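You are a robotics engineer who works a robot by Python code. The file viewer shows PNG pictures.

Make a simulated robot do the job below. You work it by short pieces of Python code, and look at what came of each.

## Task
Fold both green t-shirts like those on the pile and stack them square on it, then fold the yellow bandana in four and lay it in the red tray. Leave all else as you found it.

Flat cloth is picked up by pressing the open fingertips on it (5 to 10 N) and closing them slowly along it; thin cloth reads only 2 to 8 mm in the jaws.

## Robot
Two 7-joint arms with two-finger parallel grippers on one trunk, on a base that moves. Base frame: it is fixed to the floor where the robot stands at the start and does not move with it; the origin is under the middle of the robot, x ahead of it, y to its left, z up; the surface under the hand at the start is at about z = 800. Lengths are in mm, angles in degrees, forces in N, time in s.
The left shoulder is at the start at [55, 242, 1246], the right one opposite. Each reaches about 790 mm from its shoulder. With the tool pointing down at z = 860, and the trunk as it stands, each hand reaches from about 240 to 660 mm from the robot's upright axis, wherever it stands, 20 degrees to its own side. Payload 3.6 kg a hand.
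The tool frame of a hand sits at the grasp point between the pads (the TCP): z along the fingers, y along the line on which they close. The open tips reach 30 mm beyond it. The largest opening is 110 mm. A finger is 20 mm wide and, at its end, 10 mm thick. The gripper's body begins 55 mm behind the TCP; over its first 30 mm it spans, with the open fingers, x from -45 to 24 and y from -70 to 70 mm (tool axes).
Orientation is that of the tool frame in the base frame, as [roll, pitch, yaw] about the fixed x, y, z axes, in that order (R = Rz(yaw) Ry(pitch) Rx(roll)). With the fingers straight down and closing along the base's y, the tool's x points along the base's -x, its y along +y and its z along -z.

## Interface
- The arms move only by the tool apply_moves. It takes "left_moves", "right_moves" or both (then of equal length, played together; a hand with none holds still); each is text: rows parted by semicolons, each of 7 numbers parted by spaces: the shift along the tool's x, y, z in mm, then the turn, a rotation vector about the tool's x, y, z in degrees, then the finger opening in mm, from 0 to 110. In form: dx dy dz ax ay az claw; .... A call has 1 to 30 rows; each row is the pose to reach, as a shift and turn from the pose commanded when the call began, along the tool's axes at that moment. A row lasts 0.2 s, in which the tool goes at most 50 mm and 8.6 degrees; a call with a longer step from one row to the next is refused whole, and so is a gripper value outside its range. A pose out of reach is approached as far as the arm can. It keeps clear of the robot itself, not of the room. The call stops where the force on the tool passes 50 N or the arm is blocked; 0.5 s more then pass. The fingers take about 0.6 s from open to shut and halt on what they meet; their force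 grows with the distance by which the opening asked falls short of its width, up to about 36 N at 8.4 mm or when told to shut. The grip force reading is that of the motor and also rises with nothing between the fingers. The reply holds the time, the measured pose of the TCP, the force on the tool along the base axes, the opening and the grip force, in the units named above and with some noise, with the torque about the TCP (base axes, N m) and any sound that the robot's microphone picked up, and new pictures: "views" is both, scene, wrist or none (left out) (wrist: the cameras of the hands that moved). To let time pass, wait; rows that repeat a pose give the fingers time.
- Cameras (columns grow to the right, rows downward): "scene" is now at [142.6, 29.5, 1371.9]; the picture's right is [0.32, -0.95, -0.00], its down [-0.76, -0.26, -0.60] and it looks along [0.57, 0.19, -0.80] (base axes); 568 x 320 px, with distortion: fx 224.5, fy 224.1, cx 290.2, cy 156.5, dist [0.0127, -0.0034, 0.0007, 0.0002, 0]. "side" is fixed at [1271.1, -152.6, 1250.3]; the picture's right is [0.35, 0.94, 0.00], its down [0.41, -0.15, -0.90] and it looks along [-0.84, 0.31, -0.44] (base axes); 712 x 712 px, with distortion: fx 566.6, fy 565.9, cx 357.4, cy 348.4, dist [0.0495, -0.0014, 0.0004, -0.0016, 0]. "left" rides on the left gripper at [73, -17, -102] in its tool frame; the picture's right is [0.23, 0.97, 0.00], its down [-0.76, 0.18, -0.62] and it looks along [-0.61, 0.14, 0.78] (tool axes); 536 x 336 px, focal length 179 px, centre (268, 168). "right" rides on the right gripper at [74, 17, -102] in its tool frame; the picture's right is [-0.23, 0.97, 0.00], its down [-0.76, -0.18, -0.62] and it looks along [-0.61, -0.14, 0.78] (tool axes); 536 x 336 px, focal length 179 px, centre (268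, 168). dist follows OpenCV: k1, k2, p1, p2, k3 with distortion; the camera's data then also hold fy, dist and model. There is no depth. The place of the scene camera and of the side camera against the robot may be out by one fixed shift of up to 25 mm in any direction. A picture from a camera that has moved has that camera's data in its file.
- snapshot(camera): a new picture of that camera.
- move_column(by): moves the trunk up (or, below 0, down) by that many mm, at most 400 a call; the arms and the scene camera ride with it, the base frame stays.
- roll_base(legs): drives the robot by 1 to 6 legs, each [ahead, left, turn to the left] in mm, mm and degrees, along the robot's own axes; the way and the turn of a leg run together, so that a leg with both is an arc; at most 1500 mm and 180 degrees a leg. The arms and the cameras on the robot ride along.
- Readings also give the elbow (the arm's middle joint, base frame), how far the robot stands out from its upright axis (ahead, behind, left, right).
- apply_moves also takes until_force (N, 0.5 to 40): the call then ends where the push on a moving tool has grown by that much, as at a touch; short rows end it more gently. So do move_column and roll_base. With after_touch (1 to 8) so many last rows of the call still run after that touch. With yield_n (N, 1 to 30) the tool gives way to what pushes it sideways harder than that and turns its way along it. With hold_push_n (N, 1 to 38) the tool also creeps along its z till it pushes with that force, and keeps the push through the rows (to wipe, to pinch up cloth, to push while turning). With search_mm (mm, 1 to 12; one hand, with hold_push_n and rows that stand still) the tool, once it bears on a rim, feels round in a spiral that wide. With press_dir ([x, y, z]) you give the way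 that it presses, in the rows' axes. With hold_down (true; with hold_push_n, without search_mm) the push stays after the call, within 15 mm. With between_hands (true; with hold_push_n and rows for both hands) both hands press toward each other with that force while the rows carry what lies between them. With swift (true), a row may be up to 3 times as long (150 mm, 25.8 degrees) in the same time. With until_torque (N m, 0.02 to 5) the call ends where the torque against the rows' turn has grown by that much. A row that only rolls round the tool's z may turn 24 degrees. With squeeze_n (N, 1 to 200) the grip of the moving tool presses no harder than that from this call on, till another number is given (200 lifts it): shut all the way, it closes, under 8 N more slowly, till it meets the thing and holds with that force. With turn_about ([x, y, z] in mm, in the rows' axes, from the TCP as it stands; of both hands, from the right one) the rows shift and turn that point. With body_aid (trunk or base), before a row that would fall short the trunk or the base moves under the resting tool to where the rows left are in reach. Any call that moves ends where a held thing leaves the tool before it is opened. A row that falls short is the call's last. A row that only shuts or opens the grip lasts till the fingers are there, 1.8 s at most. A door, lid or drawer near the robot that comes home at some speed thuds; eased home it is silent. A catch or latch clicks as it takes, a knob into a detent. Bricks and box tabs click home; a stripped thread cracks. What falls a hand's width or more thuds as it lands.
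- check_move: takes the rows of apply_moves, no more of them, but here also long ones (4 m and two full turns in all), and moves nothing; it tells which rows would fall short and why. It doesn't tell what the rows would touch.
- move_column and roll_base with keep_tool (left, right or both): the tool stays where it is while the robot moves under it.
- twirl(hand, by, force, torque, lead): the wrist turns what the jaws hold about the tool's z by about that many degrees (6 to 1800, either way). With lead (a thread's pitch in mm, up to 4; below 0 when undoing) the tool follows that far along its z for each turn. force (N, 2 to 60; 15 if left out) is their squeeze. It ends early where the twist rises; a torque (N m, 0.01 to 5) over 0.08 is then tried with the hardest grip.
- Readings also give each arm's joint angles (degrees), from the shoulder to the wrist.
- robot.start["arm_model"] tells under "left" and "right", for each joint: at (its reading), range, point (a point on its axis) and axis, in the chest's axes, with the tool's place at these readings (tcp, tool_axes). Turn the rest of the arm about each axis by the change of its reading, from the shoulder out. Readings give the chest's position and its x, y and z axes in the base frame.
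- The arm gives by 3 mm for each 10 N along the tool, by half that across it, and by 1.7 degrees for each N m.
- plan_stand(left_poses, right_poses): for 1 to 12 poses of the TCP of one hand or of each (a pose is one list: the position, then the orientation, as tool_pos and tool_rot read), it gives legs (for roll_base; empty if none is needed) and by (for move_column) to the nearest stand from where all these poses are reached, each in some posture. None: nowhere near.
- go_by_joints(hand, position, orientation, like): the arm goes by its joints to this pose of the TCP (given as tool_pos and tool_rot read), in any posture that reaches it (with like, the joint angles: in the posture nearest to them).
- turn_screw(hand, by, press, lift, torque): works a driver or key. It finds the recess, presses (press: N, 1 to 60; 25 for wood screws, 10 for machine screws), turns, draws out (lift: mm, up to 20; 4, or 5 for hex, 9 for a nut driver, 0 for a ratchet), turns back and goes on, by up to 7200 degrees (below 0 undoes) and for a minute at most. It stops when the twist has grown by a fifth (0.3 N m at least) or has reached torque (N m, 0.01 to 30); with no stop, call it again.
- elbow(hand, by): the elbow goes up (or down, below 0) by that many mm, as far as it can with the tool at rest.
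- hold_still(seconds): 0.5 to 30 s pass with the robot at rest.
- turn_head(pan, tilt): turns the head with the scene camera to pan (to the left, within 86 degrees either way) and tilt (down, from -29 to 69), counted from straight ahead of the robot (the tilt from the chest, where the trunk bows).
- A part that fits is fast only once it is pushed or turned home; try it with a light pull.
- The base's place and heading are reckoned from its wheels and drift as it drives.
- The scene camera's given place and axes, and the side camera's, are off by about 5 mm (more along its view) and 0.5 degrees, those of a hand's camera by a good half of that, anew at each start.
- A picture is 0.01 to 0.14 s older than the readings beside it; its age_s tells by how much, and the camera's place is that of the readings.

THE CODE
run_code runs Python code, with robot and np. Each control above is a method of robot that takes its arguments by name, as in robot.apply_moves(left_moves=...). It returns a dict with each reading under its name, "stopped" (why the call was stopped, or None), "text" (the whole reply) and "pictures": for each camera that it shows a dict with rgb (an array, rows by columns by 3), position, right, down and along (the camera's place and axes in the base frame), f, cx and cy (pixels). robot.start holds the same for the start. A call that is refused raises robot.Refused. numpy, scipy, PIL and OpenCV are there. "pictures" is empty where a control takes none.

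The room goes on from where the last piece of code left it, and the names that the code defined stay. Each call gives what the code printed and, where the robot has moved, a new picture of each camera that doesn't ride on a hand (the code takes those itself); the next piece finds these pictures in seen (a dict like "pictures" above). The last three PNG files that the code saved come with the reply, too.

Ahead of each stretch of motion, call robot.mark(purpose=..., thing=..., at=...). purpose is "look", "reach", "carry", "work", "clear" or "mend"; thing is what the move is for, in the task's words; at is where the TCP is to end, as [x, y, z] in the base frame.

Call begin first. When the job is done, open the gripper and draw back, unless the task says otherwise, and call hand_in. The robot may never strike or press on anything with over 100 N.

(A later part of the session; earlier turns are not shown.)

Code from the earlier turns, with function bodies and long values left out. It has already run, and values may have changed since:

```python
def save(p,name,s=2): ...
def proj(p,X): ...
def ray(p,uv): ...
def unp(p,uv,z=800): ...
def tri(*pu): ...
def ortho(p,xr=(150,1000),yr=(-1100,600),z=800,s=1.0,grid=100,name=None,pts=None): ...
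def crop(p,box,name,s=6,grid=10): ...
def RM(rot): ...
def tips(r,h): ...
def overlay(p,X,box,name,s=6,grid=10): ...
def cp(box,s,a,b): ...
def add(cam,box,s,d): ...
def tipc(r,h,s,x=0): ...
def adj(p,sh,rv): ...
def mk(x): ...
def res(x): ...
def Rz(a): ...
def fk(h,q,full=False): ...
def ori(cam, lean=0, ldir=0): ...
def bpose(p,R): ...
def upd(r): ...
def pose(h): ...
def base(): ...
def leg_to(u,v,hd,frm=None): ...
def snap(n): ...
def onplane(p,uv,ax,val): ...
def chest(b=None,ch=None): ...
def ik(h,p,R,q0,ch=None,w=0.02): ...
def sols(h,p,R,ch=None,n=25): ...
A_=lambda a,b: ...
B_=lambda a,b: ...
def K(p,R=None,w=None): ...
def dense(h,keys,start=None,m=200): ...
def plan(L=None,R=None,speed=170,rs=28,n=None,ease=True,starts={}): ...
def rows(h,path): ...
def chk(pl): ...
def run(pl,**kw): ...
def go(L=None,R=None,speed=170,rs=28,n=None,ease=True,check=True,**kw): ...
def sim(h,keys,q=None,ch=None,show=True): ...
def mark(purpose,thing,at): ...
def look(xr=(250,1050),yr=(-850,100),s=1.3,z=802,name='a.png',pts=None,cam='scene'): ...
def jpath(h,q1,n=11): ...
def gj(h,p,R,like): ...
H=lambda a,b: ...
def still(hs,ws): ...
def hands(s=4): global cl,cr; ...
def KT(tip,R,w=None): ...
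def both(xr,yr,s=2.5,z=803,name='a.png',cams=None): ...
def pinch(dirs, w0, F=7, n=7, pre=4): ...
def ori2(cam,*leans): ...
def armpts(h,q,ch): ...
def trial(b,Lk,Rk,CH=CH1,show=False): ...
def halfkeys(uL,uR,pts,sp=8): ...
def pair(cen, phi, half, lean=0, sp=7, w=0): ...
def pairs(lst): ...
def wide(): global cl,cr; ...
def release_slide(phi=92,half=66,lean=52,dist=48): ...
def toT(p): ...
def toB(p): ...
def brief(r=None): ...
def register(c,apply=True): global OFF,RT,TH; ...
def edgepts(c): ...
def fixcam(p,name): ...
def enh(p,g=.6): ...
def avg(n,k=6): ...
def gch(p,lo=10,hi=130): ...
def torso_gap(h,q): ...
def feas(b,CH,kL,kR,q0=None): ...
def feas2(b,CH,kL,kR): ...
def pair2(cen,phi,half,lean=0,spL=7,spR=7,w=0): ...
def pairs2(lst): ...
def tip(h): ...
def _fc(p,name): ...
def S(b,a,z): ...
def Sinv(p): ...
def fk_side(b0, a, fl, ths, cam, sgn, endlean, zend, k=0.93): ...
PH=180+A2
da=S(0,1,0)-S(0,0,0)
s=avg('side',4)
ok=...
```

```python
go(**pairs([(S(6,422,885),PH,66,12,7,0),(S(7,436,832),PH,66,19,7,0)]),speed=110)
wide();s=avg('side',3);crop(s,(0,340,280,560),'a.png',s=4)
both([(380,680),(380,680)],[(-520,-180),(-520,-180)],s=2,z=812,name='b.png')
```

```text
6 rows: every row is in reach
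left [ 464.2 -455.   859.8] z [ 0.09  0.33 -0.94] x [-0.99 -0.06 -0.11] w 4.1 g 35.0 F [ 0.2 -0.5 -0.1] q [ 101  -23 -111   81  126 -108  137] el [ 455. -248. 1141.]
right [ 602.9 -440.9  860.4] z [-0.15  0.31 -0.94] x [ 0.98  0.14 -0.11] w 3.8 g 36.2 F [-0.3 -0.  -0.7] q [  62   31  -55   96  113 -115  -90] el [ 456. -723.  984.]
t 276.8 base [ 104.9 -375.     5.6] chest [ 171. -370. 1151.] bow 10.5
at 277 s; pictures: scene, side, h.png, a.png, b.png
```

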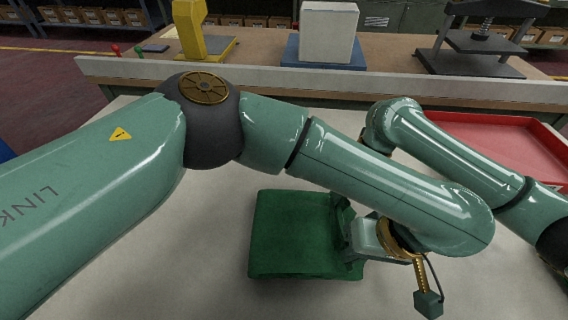

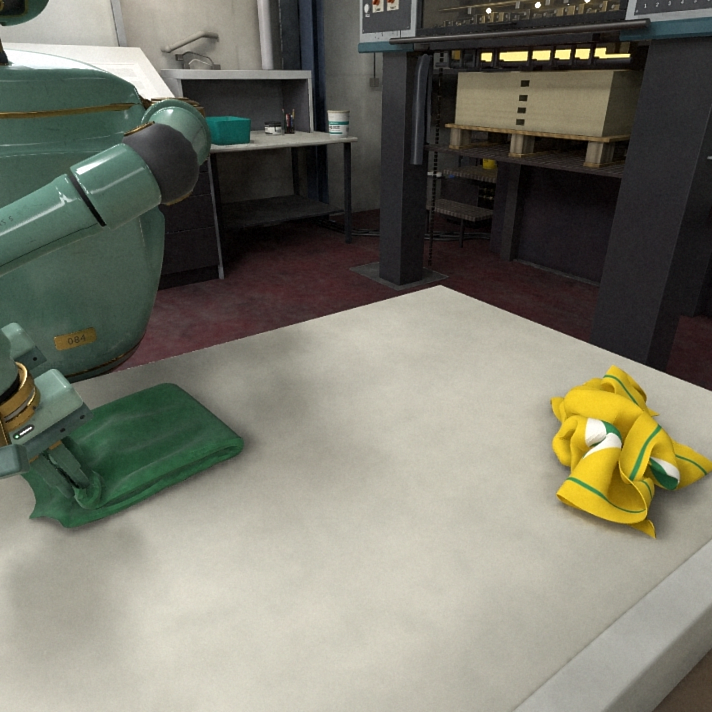

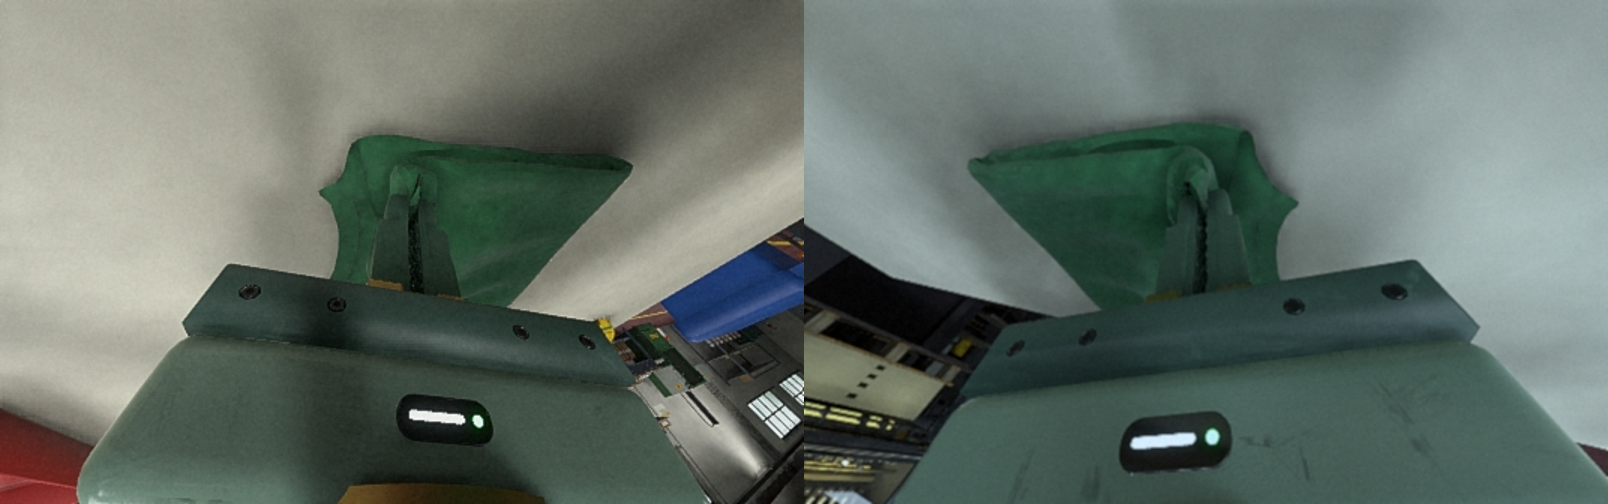

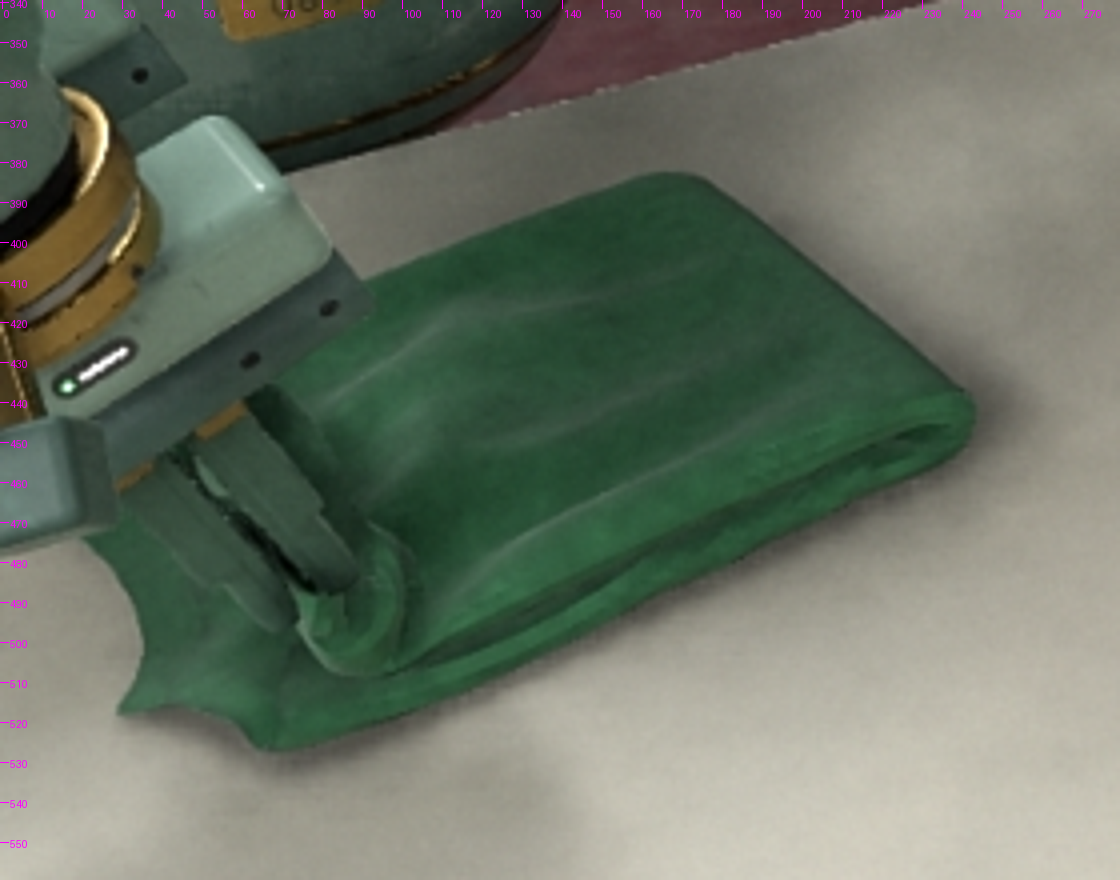

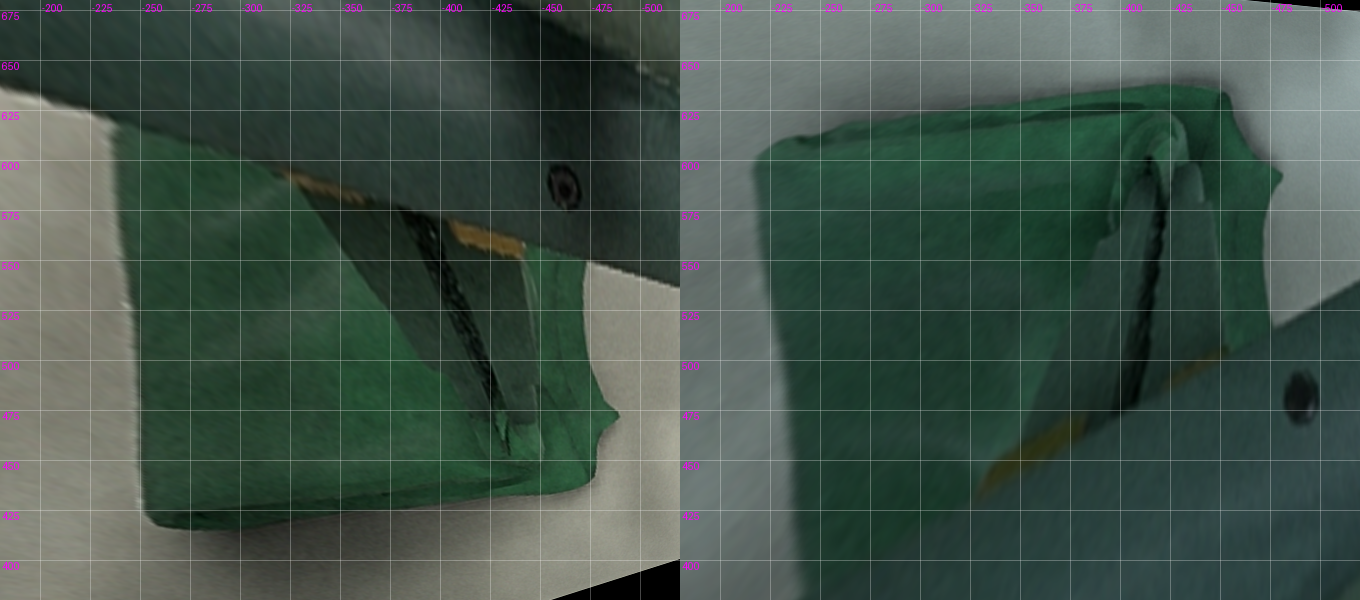

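```python
mark('clear','second green t-shirt: let go of the hem',S(7,470,930))
go(**pairs([(S(7,441,828),PH,66,17,7,0),(S(7,443,831),PH,66,16,7,24),(S(7,452,836),PH,66,13,7,28),(S(7,478,838),PH,66,6,7,30),(S(7,484,860),PH,66,2,7,40),(S(7,470,900),PH,66,0,7,60)]),speed=110)
wide();s=avg('side',3);crop(s,(0,340,280,560),'a.png',s=4)
both([(380,680),(380,680)],[(-520,-180),(-520,-180)],s=2,z=815,name='b.png')
```

```text
6 rows: every row is in reach
left [ 467.3 -477.8  929.3] z [ 0.12  0.02 -0.99] x [-0.99 -0.1  -0.12] w 60.2 g 0.1 F [ 0.  -0.3  0.1] q [105 -13 -99  94 117 -99 138] el [ 470. -197. 1168.]
right [ 606.  -462.4  929.5] z [-0.13 -0.01 -0.99] x [ 0.99  0.1  -0.13] w 59.7 g 0.2 F [ 0.3 -0.2 -0.1] q [  83   31  -71   97  130 -131  -68] el [ 499. -715. 1070.]
t 279.3 base [ 104.9 -375.     5.6] chest [ 171. -370. 1151.] bow 10.5
at 279 s; pictures: scene, side, h.png, a.png, b.png
```

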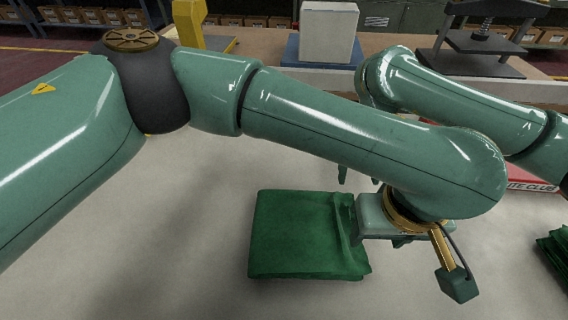

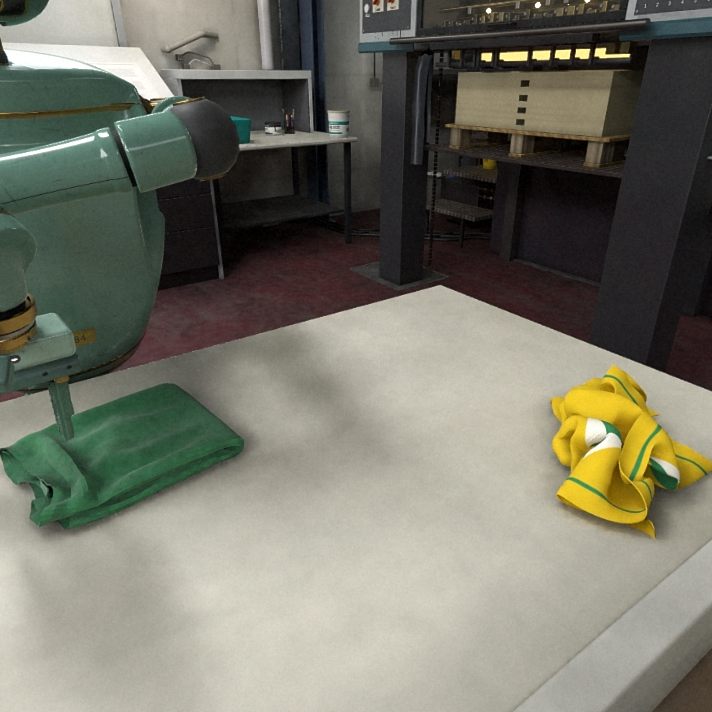

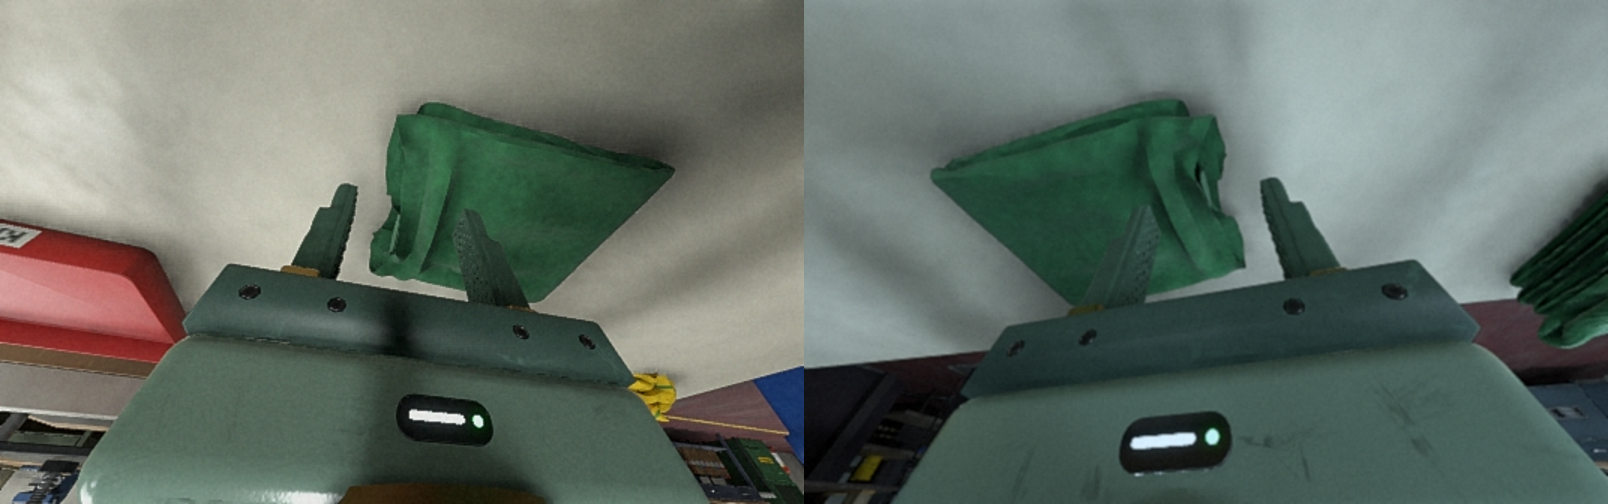

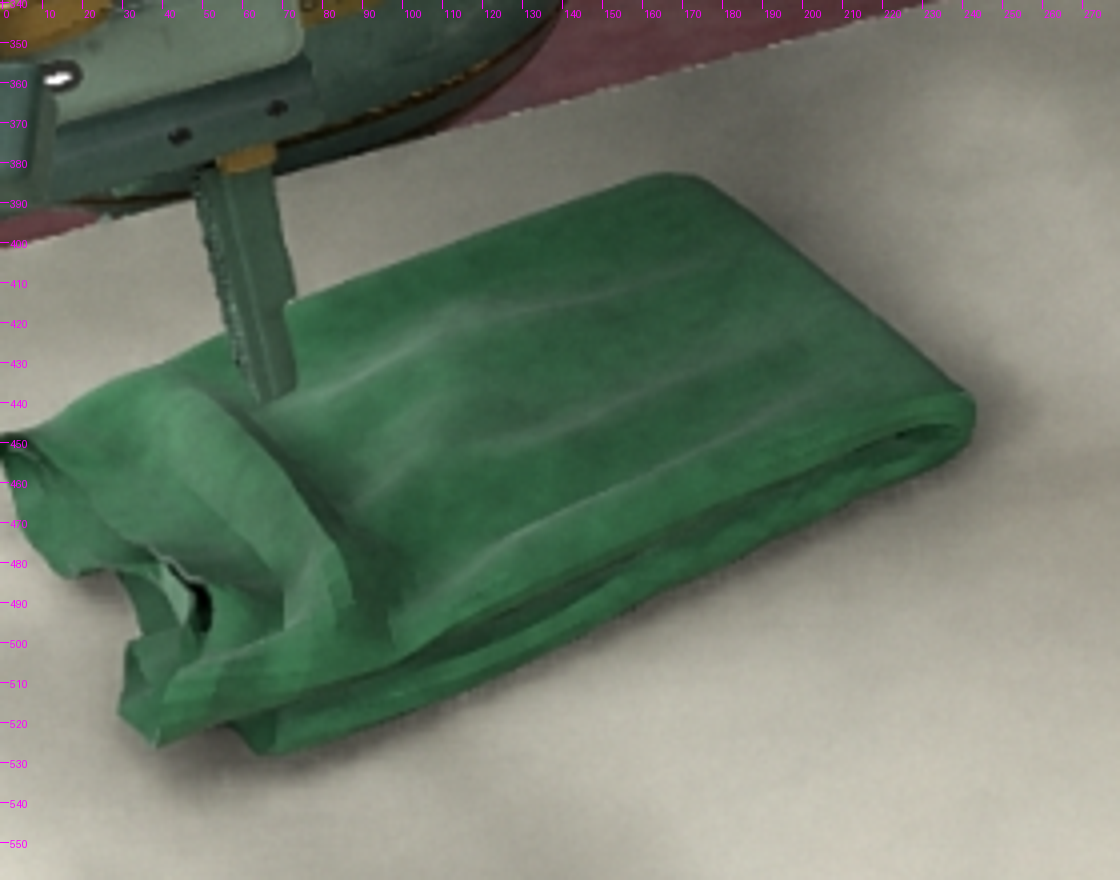

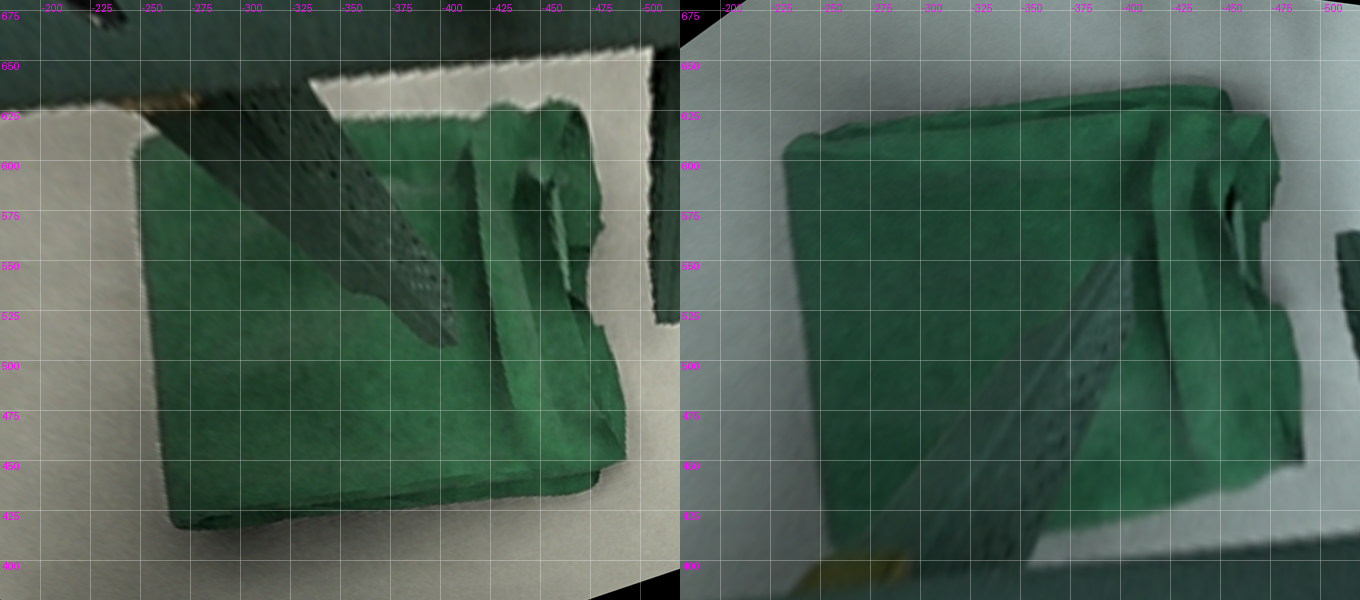

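```python
c=snap('scene');register(c,apply=False)
c=look(xr=(380,680),yr=(-520,-180),s=3,z=812,name='a.png')
keys=[(S(6,300,890),PH,66,-6,7,62),(S(6,256,865),PH,66,-10,7,62),(S(6,254,812),PH,66,-10,7,62)]
chk(plan(**pairs(keys)))
s=avg('side',3)
for px in[(243,445),(170,385)]: print(Sinv(onplane(s,px,812)) if True else '')
```

```text
reg [38.95  0.   -3.4 ] {'near': (0, 0.0), 'far': (2, -0.0), 'left': (0, 0.0), 'right': (0, 0.0)}
10 rows: every row is in reach
Traceback (most recent call last):
  File "code102", line 7, in <module>
    for px in[(243,445),(170,385)]: print(Sinv(onplane(s,px,812)) if True else '')
                                               ~~~~~~~^^^^^^^^^^
TypeError: onplane() missing 1 required positional argument: 'val'
at 279 s; pictures: scene, side, a.png
```

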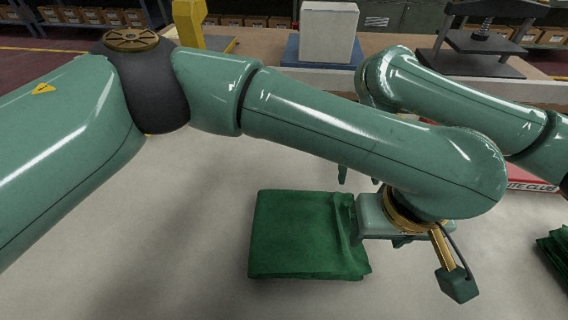

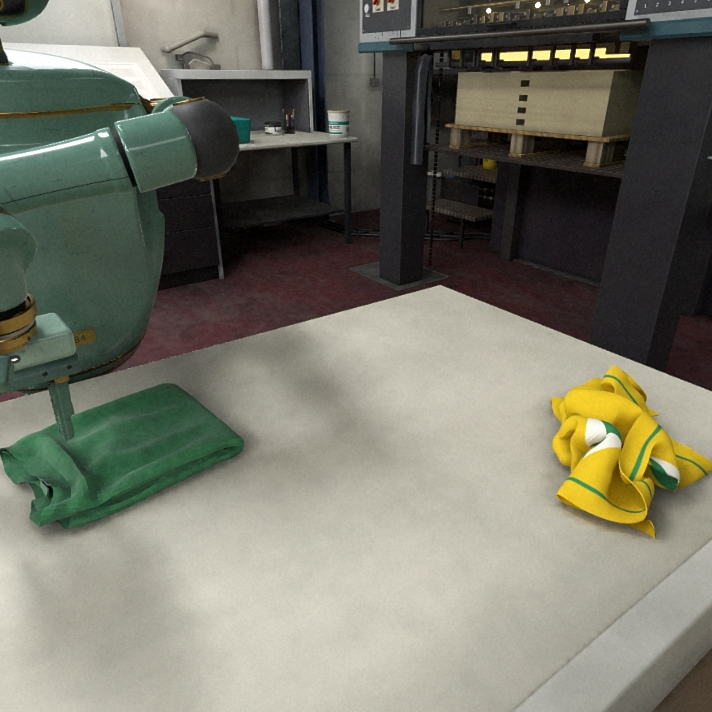

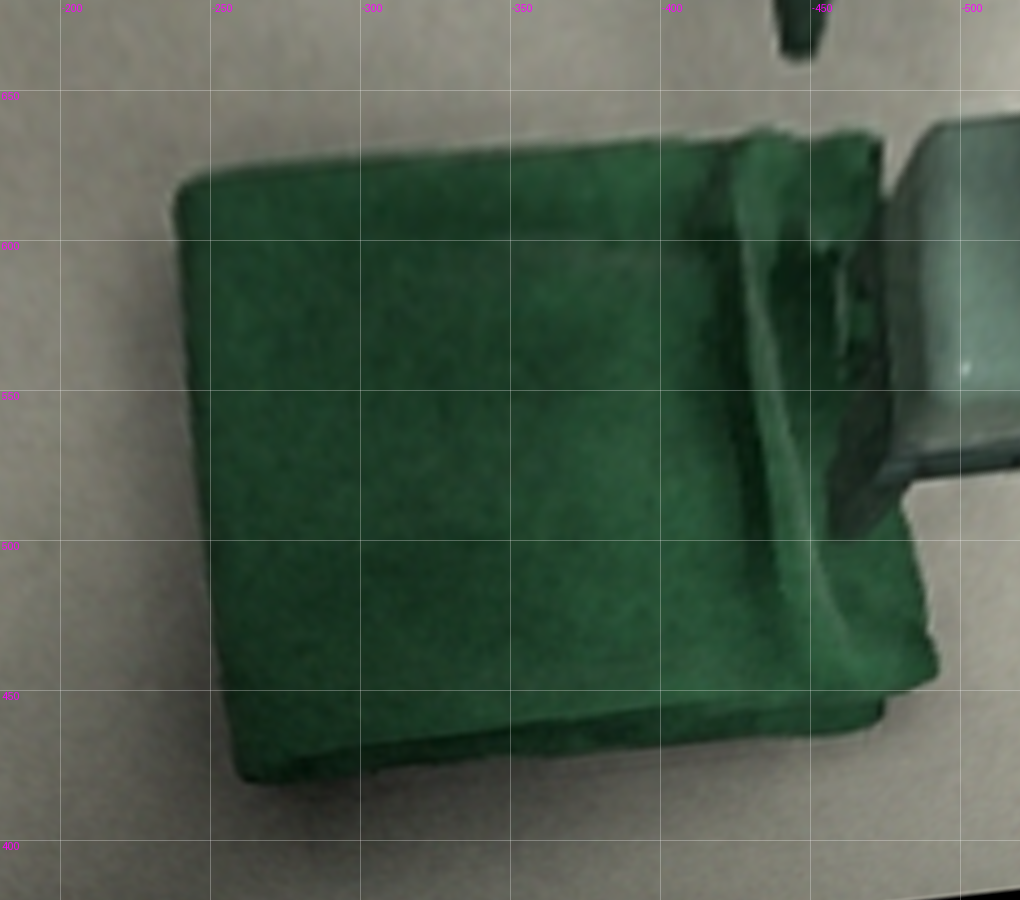

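```python
mark('reach','folded second t-shirt: its fold edge',S(8,260,845))
go(**pairs([(S(8,310,895),PH,66,-6,7,62),(S(8,260,862),PH,66,-10,7,62)]),speed=200)
hands();both([(380,560),(480,660)],[(-340,-160),(-340,-160)],s=3,z=812,name='b.png');print(tip('left'),tip('right'))
```

```text
7 rows: every row is in reach
left [ 446.1 -263.4  891.3] z [ 0.14 -0.16 -0.98] x [-0.99 -0.12 -0.12] w 63.2 g 0.0 F [ 0.3  0.3 -0.4] q [  96   35 -102  135   94  -89  130] el [ 419.   53. 1120.]
right [ 584.1 -249.8  891.3] z [-0.1  -0.18 -0.98] x [ 0.99  0.08 -0.12] w 62.9 g 0.1 F [ 0.6 -0.3 -0.1] q [  85  -13  -80   56  121 -132  -64] el [ 491. -482. 1075.]
t 281.3 base [ 104.9 -375.1    5.6] chest [ 171. -370. 1151.] bow 10.5
[ 450.29 -268.18  861.99] [ 580.97 -255.32  861.99]
at 281 s; pictures: scene, side, h.png, b.png
```

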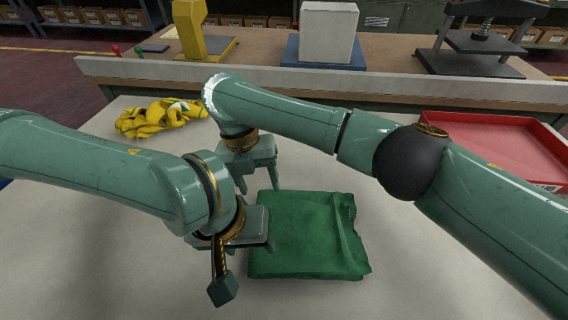

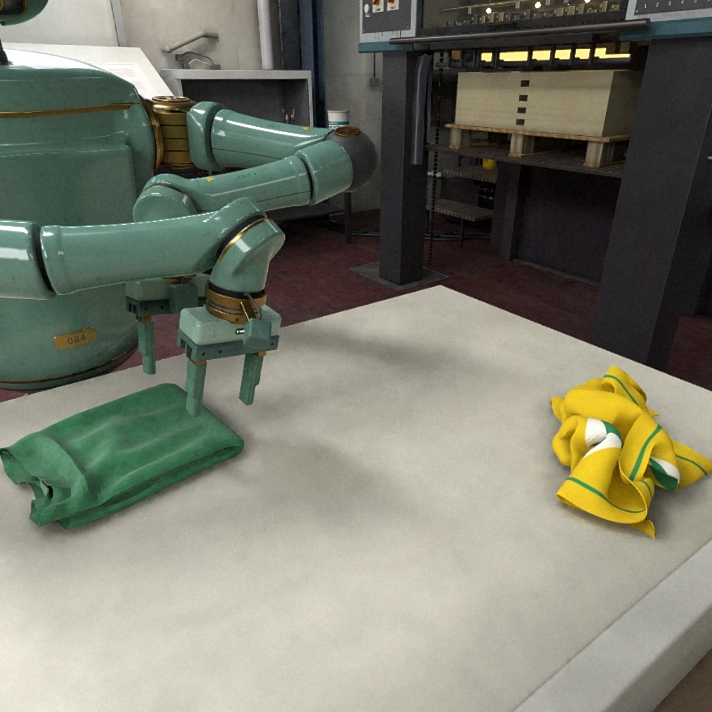

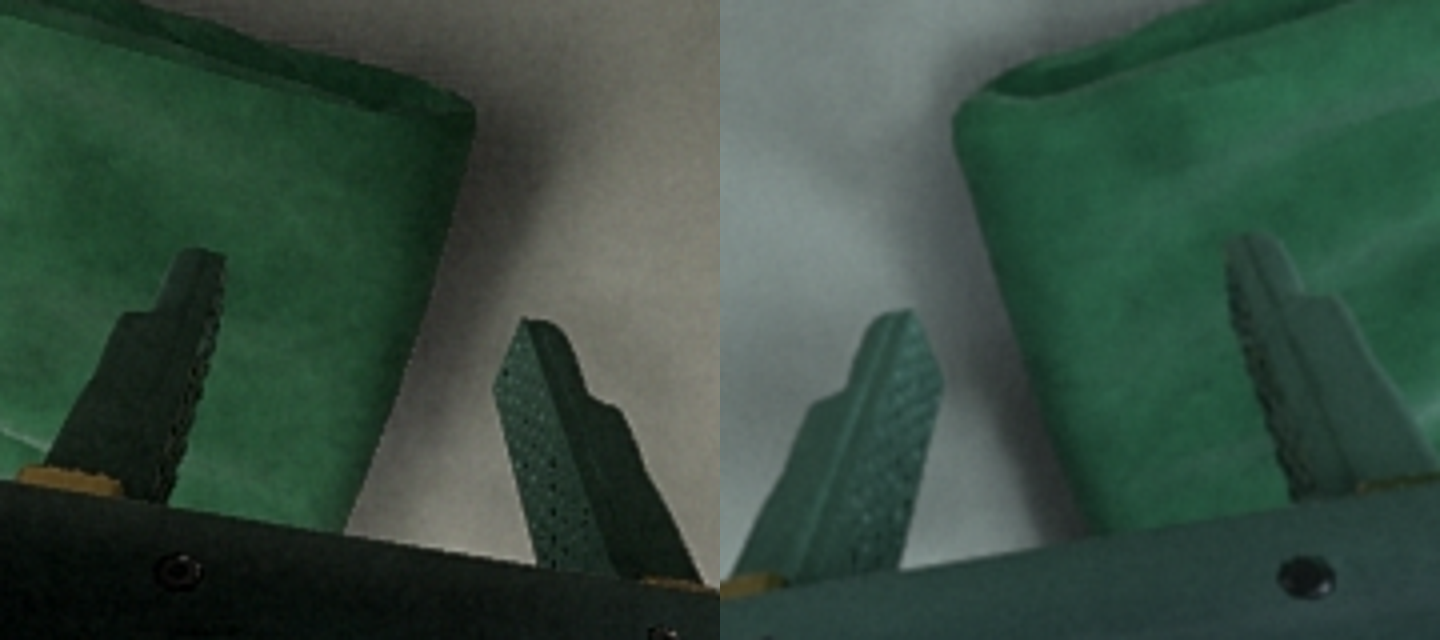

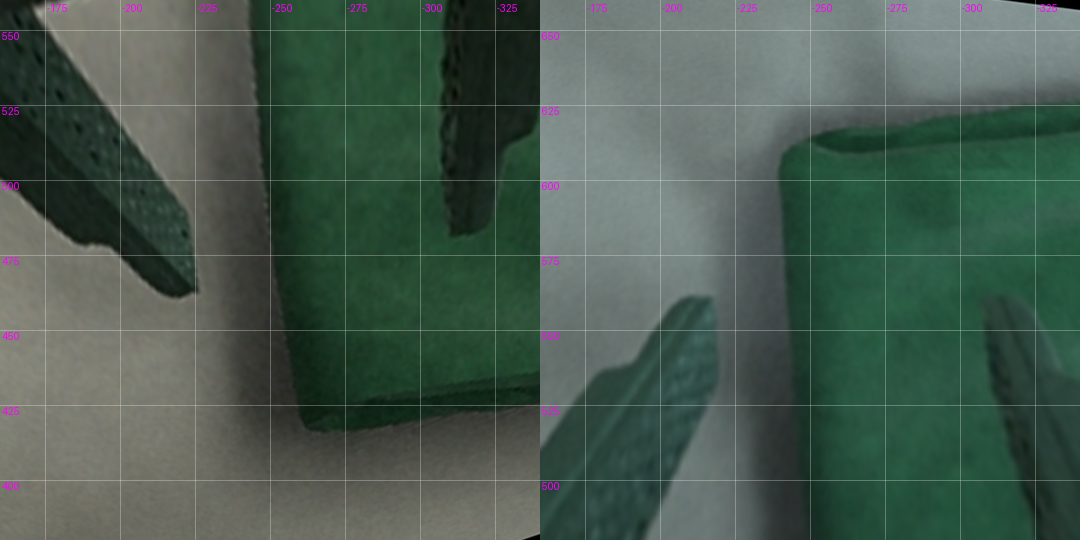

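```python
go(**pairs([(S(8,260,817),PH,66,-10,7,62)]),speed=100)
r=pinch({'left':da,'right':da},62,n=9,pre=5)
hands();print(Sinv(tip('left')),Sinv(tip('right')),tip('left'),tip('right'))
s=avg('side',3);crop(s,(0,300,280,560),'a.png',s=4)
```

```text
3 rows: every row is in reach
left [ 445.2 -264.4  846.8] z [ 0.14 -0.16 -0.98] x [-0.99 -0.12 -0.12] w 63.2 g 0.0 F [-0.2 -0.9 -0.1] q [  89   34 -104  132   85  -87  129] el [ 416.   50. 1086.]
right [ 583.9 -248.8  846. ] z [-0.1  -0.18 -0.98] x [ 0.99  0.08 -0.11] w 62.9 g 0.1 F [ 0.  -0.3 -0.1] q [  80  -14  -80   52  112 -126  -70] el [ 481. -477. 1049.]
t 282.5 base [ 104.9 -375.     5.6] chest [ 171. -370. 1151.] bow 10.5
left [ 450.1 -294.5  837.9] z [ 0.14 -0.16 -0.98] x [-0.98 -0.13 -0.12] w 7.8 g 29.9 F [0.8 1.6 7.5] q [  88   28 -104  128   85  -87  132] el [ 432.   20. 1077.]
right [ 586.1 -279.   840.9] z [-0.1  -0.18 -0.98] x [ 0.99  0.09 -0.11] w 7.3 g 28.4 F [0.6 0.4 7.6] q [  79   -7  -81   61  113 -127  -68] el [ 492. -511. 1041.]
t 286.2 base [ 104.9 -375.     5.6] chest [ 170. -370. 1151.] bow 10.4
[-56.9 291. ] [ 72.8 289.6] [ 454.28 -299.36  808.58] [ 583.19 -284.58  811.56]
at 286 s; pictures: scene, side, h.png, a.png
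```

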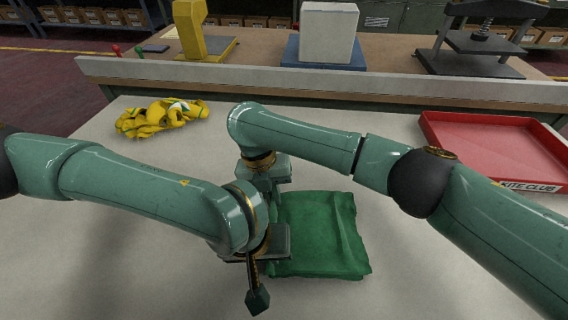

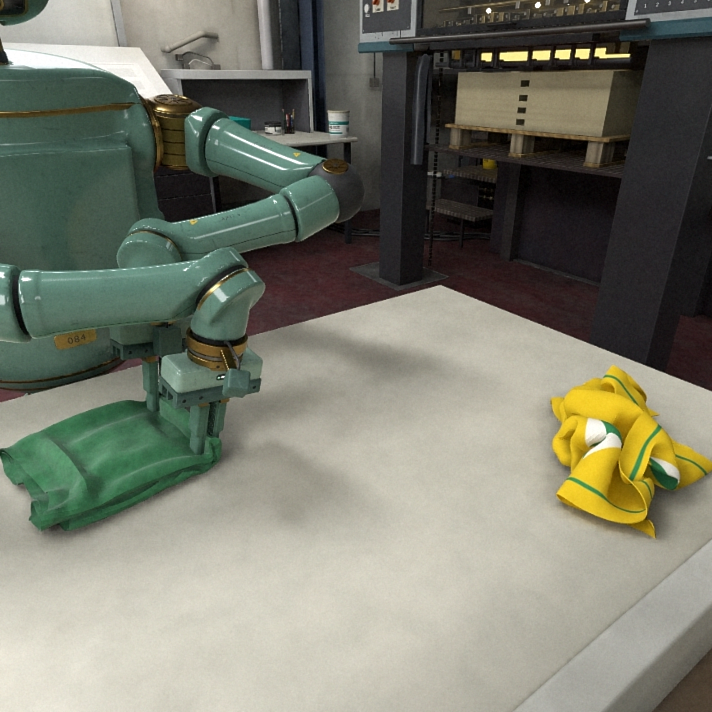

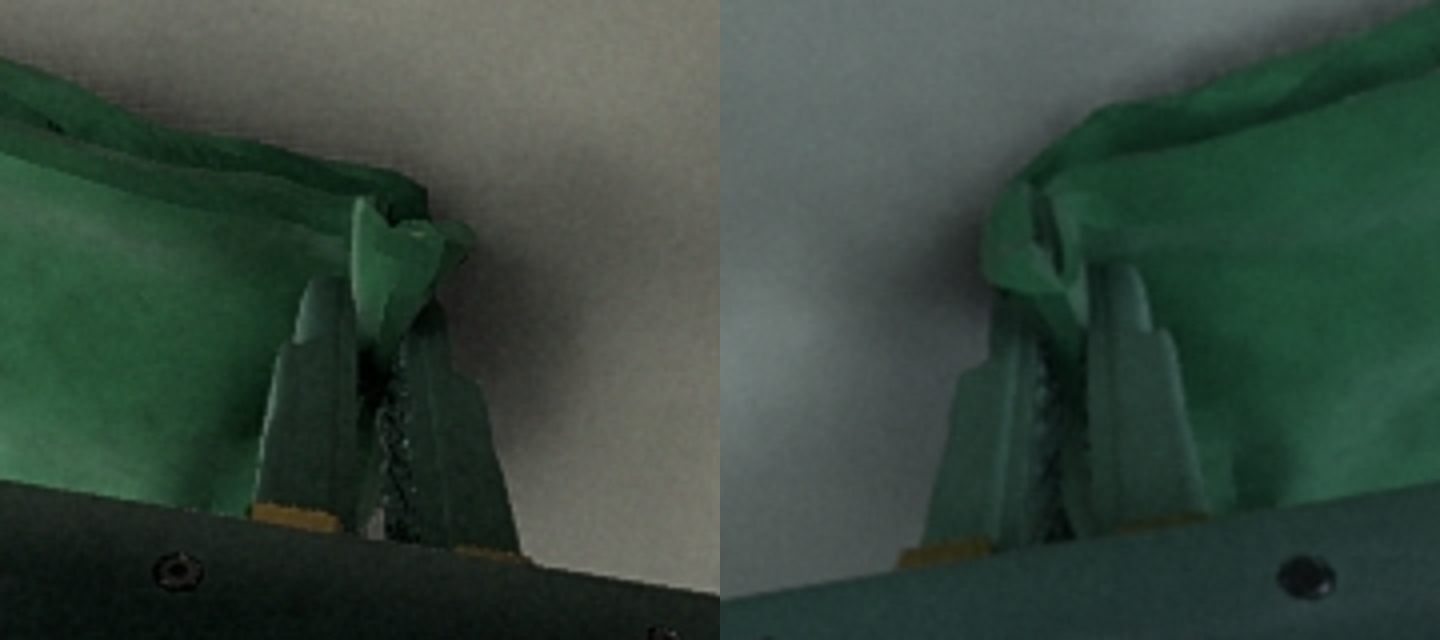

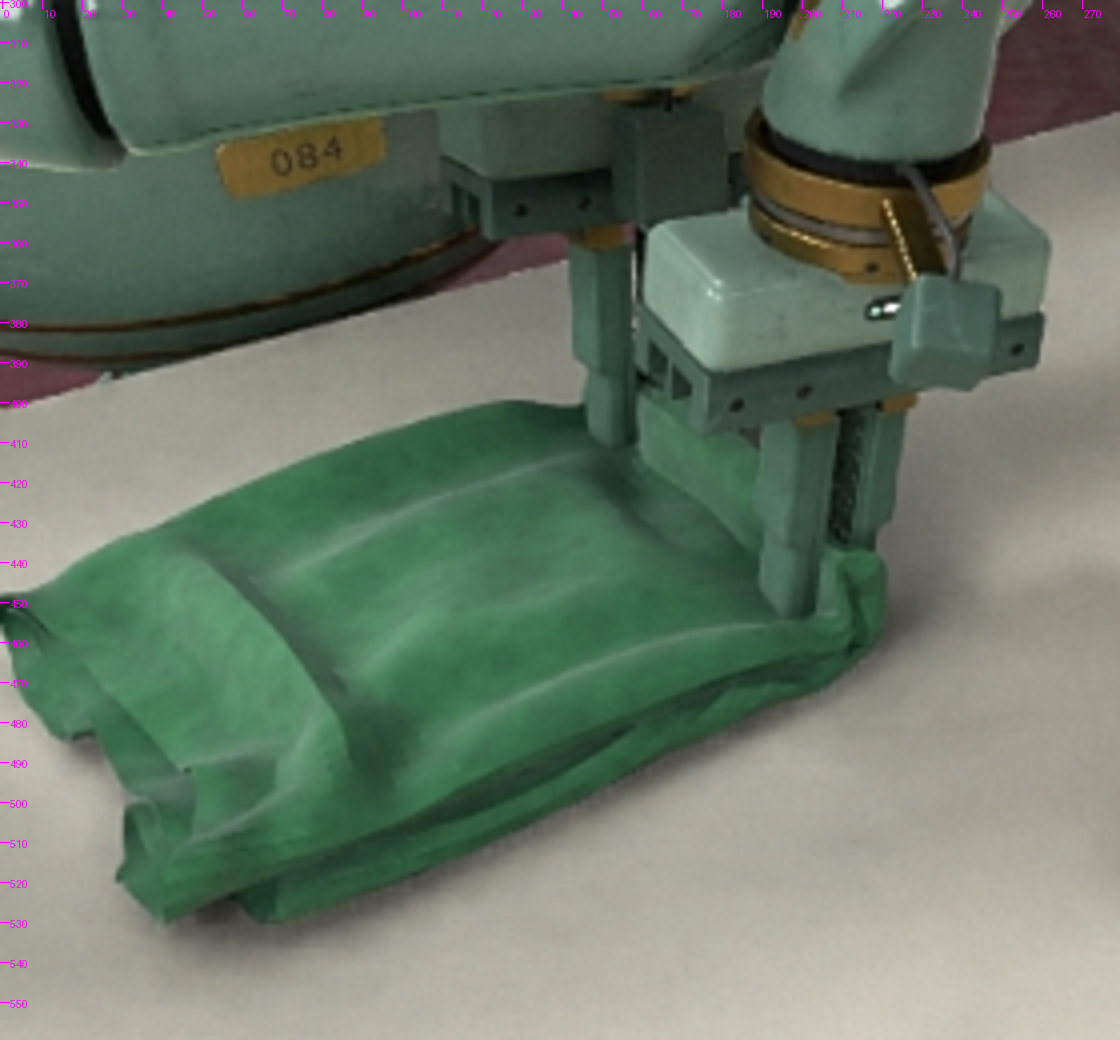

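```python
mark('carry','folded second t-shirt to the pile',[356,-951,930])
go(**pairs([(S(8,292,830),PH,65,-10,7,0),(S(8,318,890),PH,65,-6,7,0),(S(8,350,950),PH,65,-3,7,0)]),speed=140)
r=upd(robot.move_column(by=120));brief(r)
wide();print(tip('left'),tip('right'))
```

```text
7 rows: every row is in reach
left [ 456.6 -357.6  977.9] z [ 0.12 -0.04 -0.99] x [-0.99 -0.11 -0.12] w 7.6 g 28.7 F [ 0.9 -0.4 -0.7] q [112  11 -96 121 120 -97 139] el [ 467.  -65. 1205.]
right [ 592.5 -343.   976.6] z [-0.12 -0.06 -0.99] x [ 0.99  0.09 -0.12] w 7.3 g 27.6 F [ 0.2 -0.6 -0.8] q [  94   10  -78   84  137 -133  -58] el [ 526. -603. 1119.]
t 288.1 base [ 104.9 -375.     5.6] chest [ 171. -370. 1150.] bow 10.5
left [ 457.7 -357.5 1095.9] z [ 0.12 -0.04 -0.99] x [-0.99 -0.11 -0.12] w 7.6 g 28.9 F [ 0.5 -0.  -0.2] q [ 122    8 -112  114  122  -73  121] el [ 410.  -87. 1403.]
right [ 593.8 -343.2 1095.6] z [-0.12 -0.07 -0.99] x [ 0.99  0.09 -0.13] w 7.3 g 27.9 F [ 0.3 -0.2 -0.9] q [  94    8  -85   72  136 -125  -70] el [ 492. -592. 1264.]
t 290.4 base [ 104.9 -375.     5.6] chest [ 136. -373. 1270.] bow 4.9
[ 461.42 -358.69 1066.16] [ 590.23 -345.19 1065.88]
at 291 s; pictures: scene, side, h.png
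```

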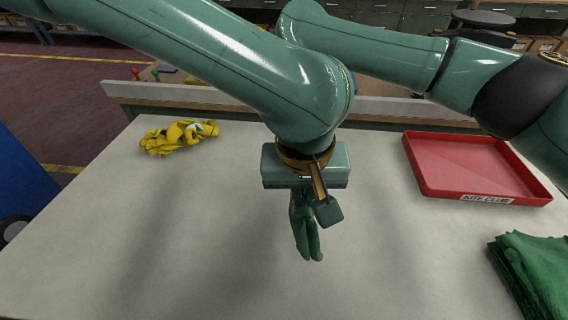

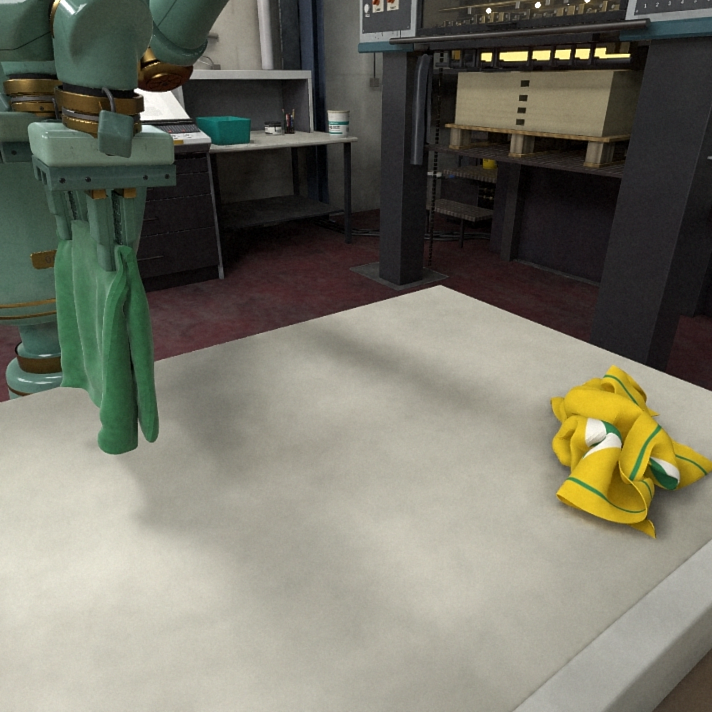

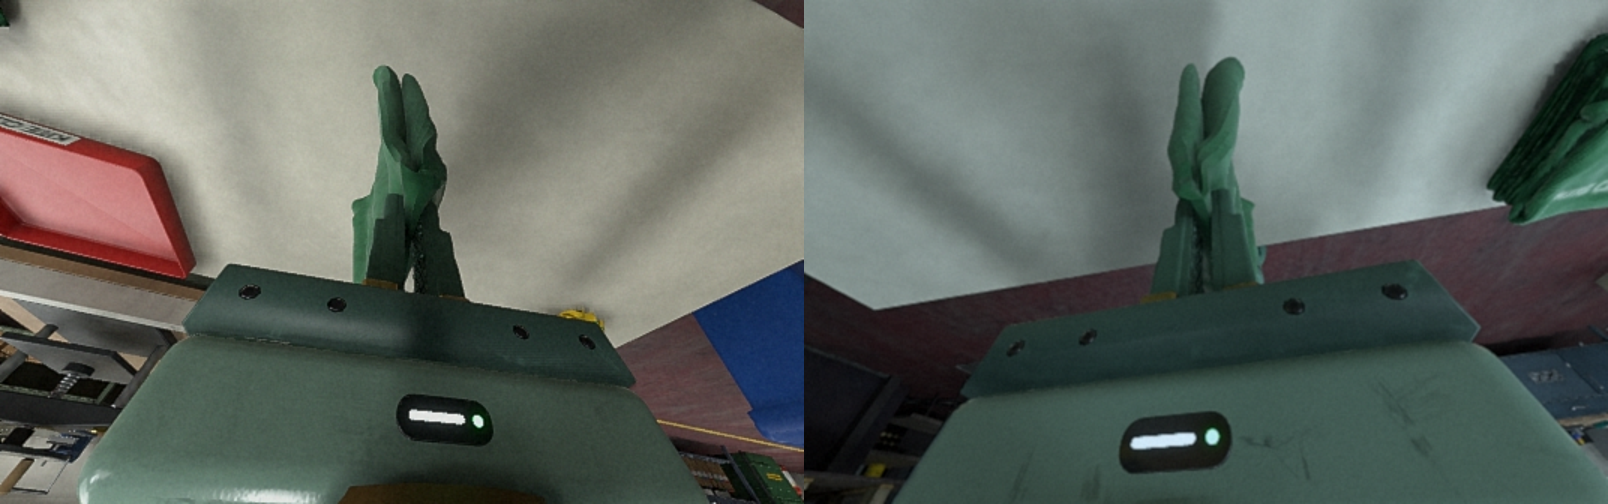

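```python
b=base()
def Bp(x,y,z,b=None):
    b=base() if b is None else b
    return np.r_[b[:2]+Rz(b[2])[:2,:2]@[x,y],z]
h0=b[2]
keys=[(Bp(440,-20,1085),h0+160,65,-2,7,0),(Bp(480,-22,1112),h0+125,65,3,7,0),(Bp(560,-25,1138),h0+90,65,9,7,0)]
go(**pairs(keys),speed=200,rs=30)
r=upd(robot.roll_base(legs=[leg_to(-75,-925,0)]));brief(r)
c=snap('scene');register(c)
c=look(xr=(250,750),yr=(-1200,-700),s=2,z=870,name='a.png');wide();print(base(),tip('left'),tip('right'))
```

```text
18 rows: every row is in reach
left [ 652.5 -277.7 1168.9] z [ 0.17 -0.11 -0.98] x [-0.08  0.99 -0.12] w 7.0 g 27.6 F [-0.  -1.4 -0.6] q [ 105   16  -89   74  126 -103    0] el [ 426.  -46. 1323.]
right [ 666.3 -414.7 1168. ] z [ 0.15  0.14 -0.98] x [ 0.12 -0.98 -0.12] w 7.0 g 27.1 F [-0.4  0.8 -0.5] q [ 107   24  -92   80  127 -100   -3] el [ 479. -682. 1328.]
t 295.6 base [ 104.9 -375.     5.6] chest [ 136. -373. 1270.] bow 4.8
left [ 477.6 -891.1 1168.7] z [ 0.15 -0.12 -0.98] x [ 0.03  0.99 -0.12] w 7.0 g 26.6 F [ 0.3 -1.5 -0.3] q [ 105   15  -89   74  126 -103    0] el [ 277. -635. 1323.]
right [  476.1 -1028.4  1167.8] z [ 0.16  0.12 -0.98] x [ 0.01 -0.99 -0.12] w 7.0 g 27.1 F [-0.1  0.8 -0.9] q [ 107   24  -92   80  127 -100   -3] el [  261. -1274.  1329.]
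t 300.2 base [ -76.5 -929.    -0.5] chest [ -47. -930. 1270.] bow 4.8
reg [-10.24  15.91   0.21] {'near': (37, 0.1), 'far': (34, -0.3), 'left': (0, 0.0), 'right': (18, -0.1)}
[ -83.4  -913.36   -0.31] [ 475.17 -877.13 1139.28] [  474.41 -1006.99  1138.42]
at 301 s; pictures: scene, side, a.png, h.png
```

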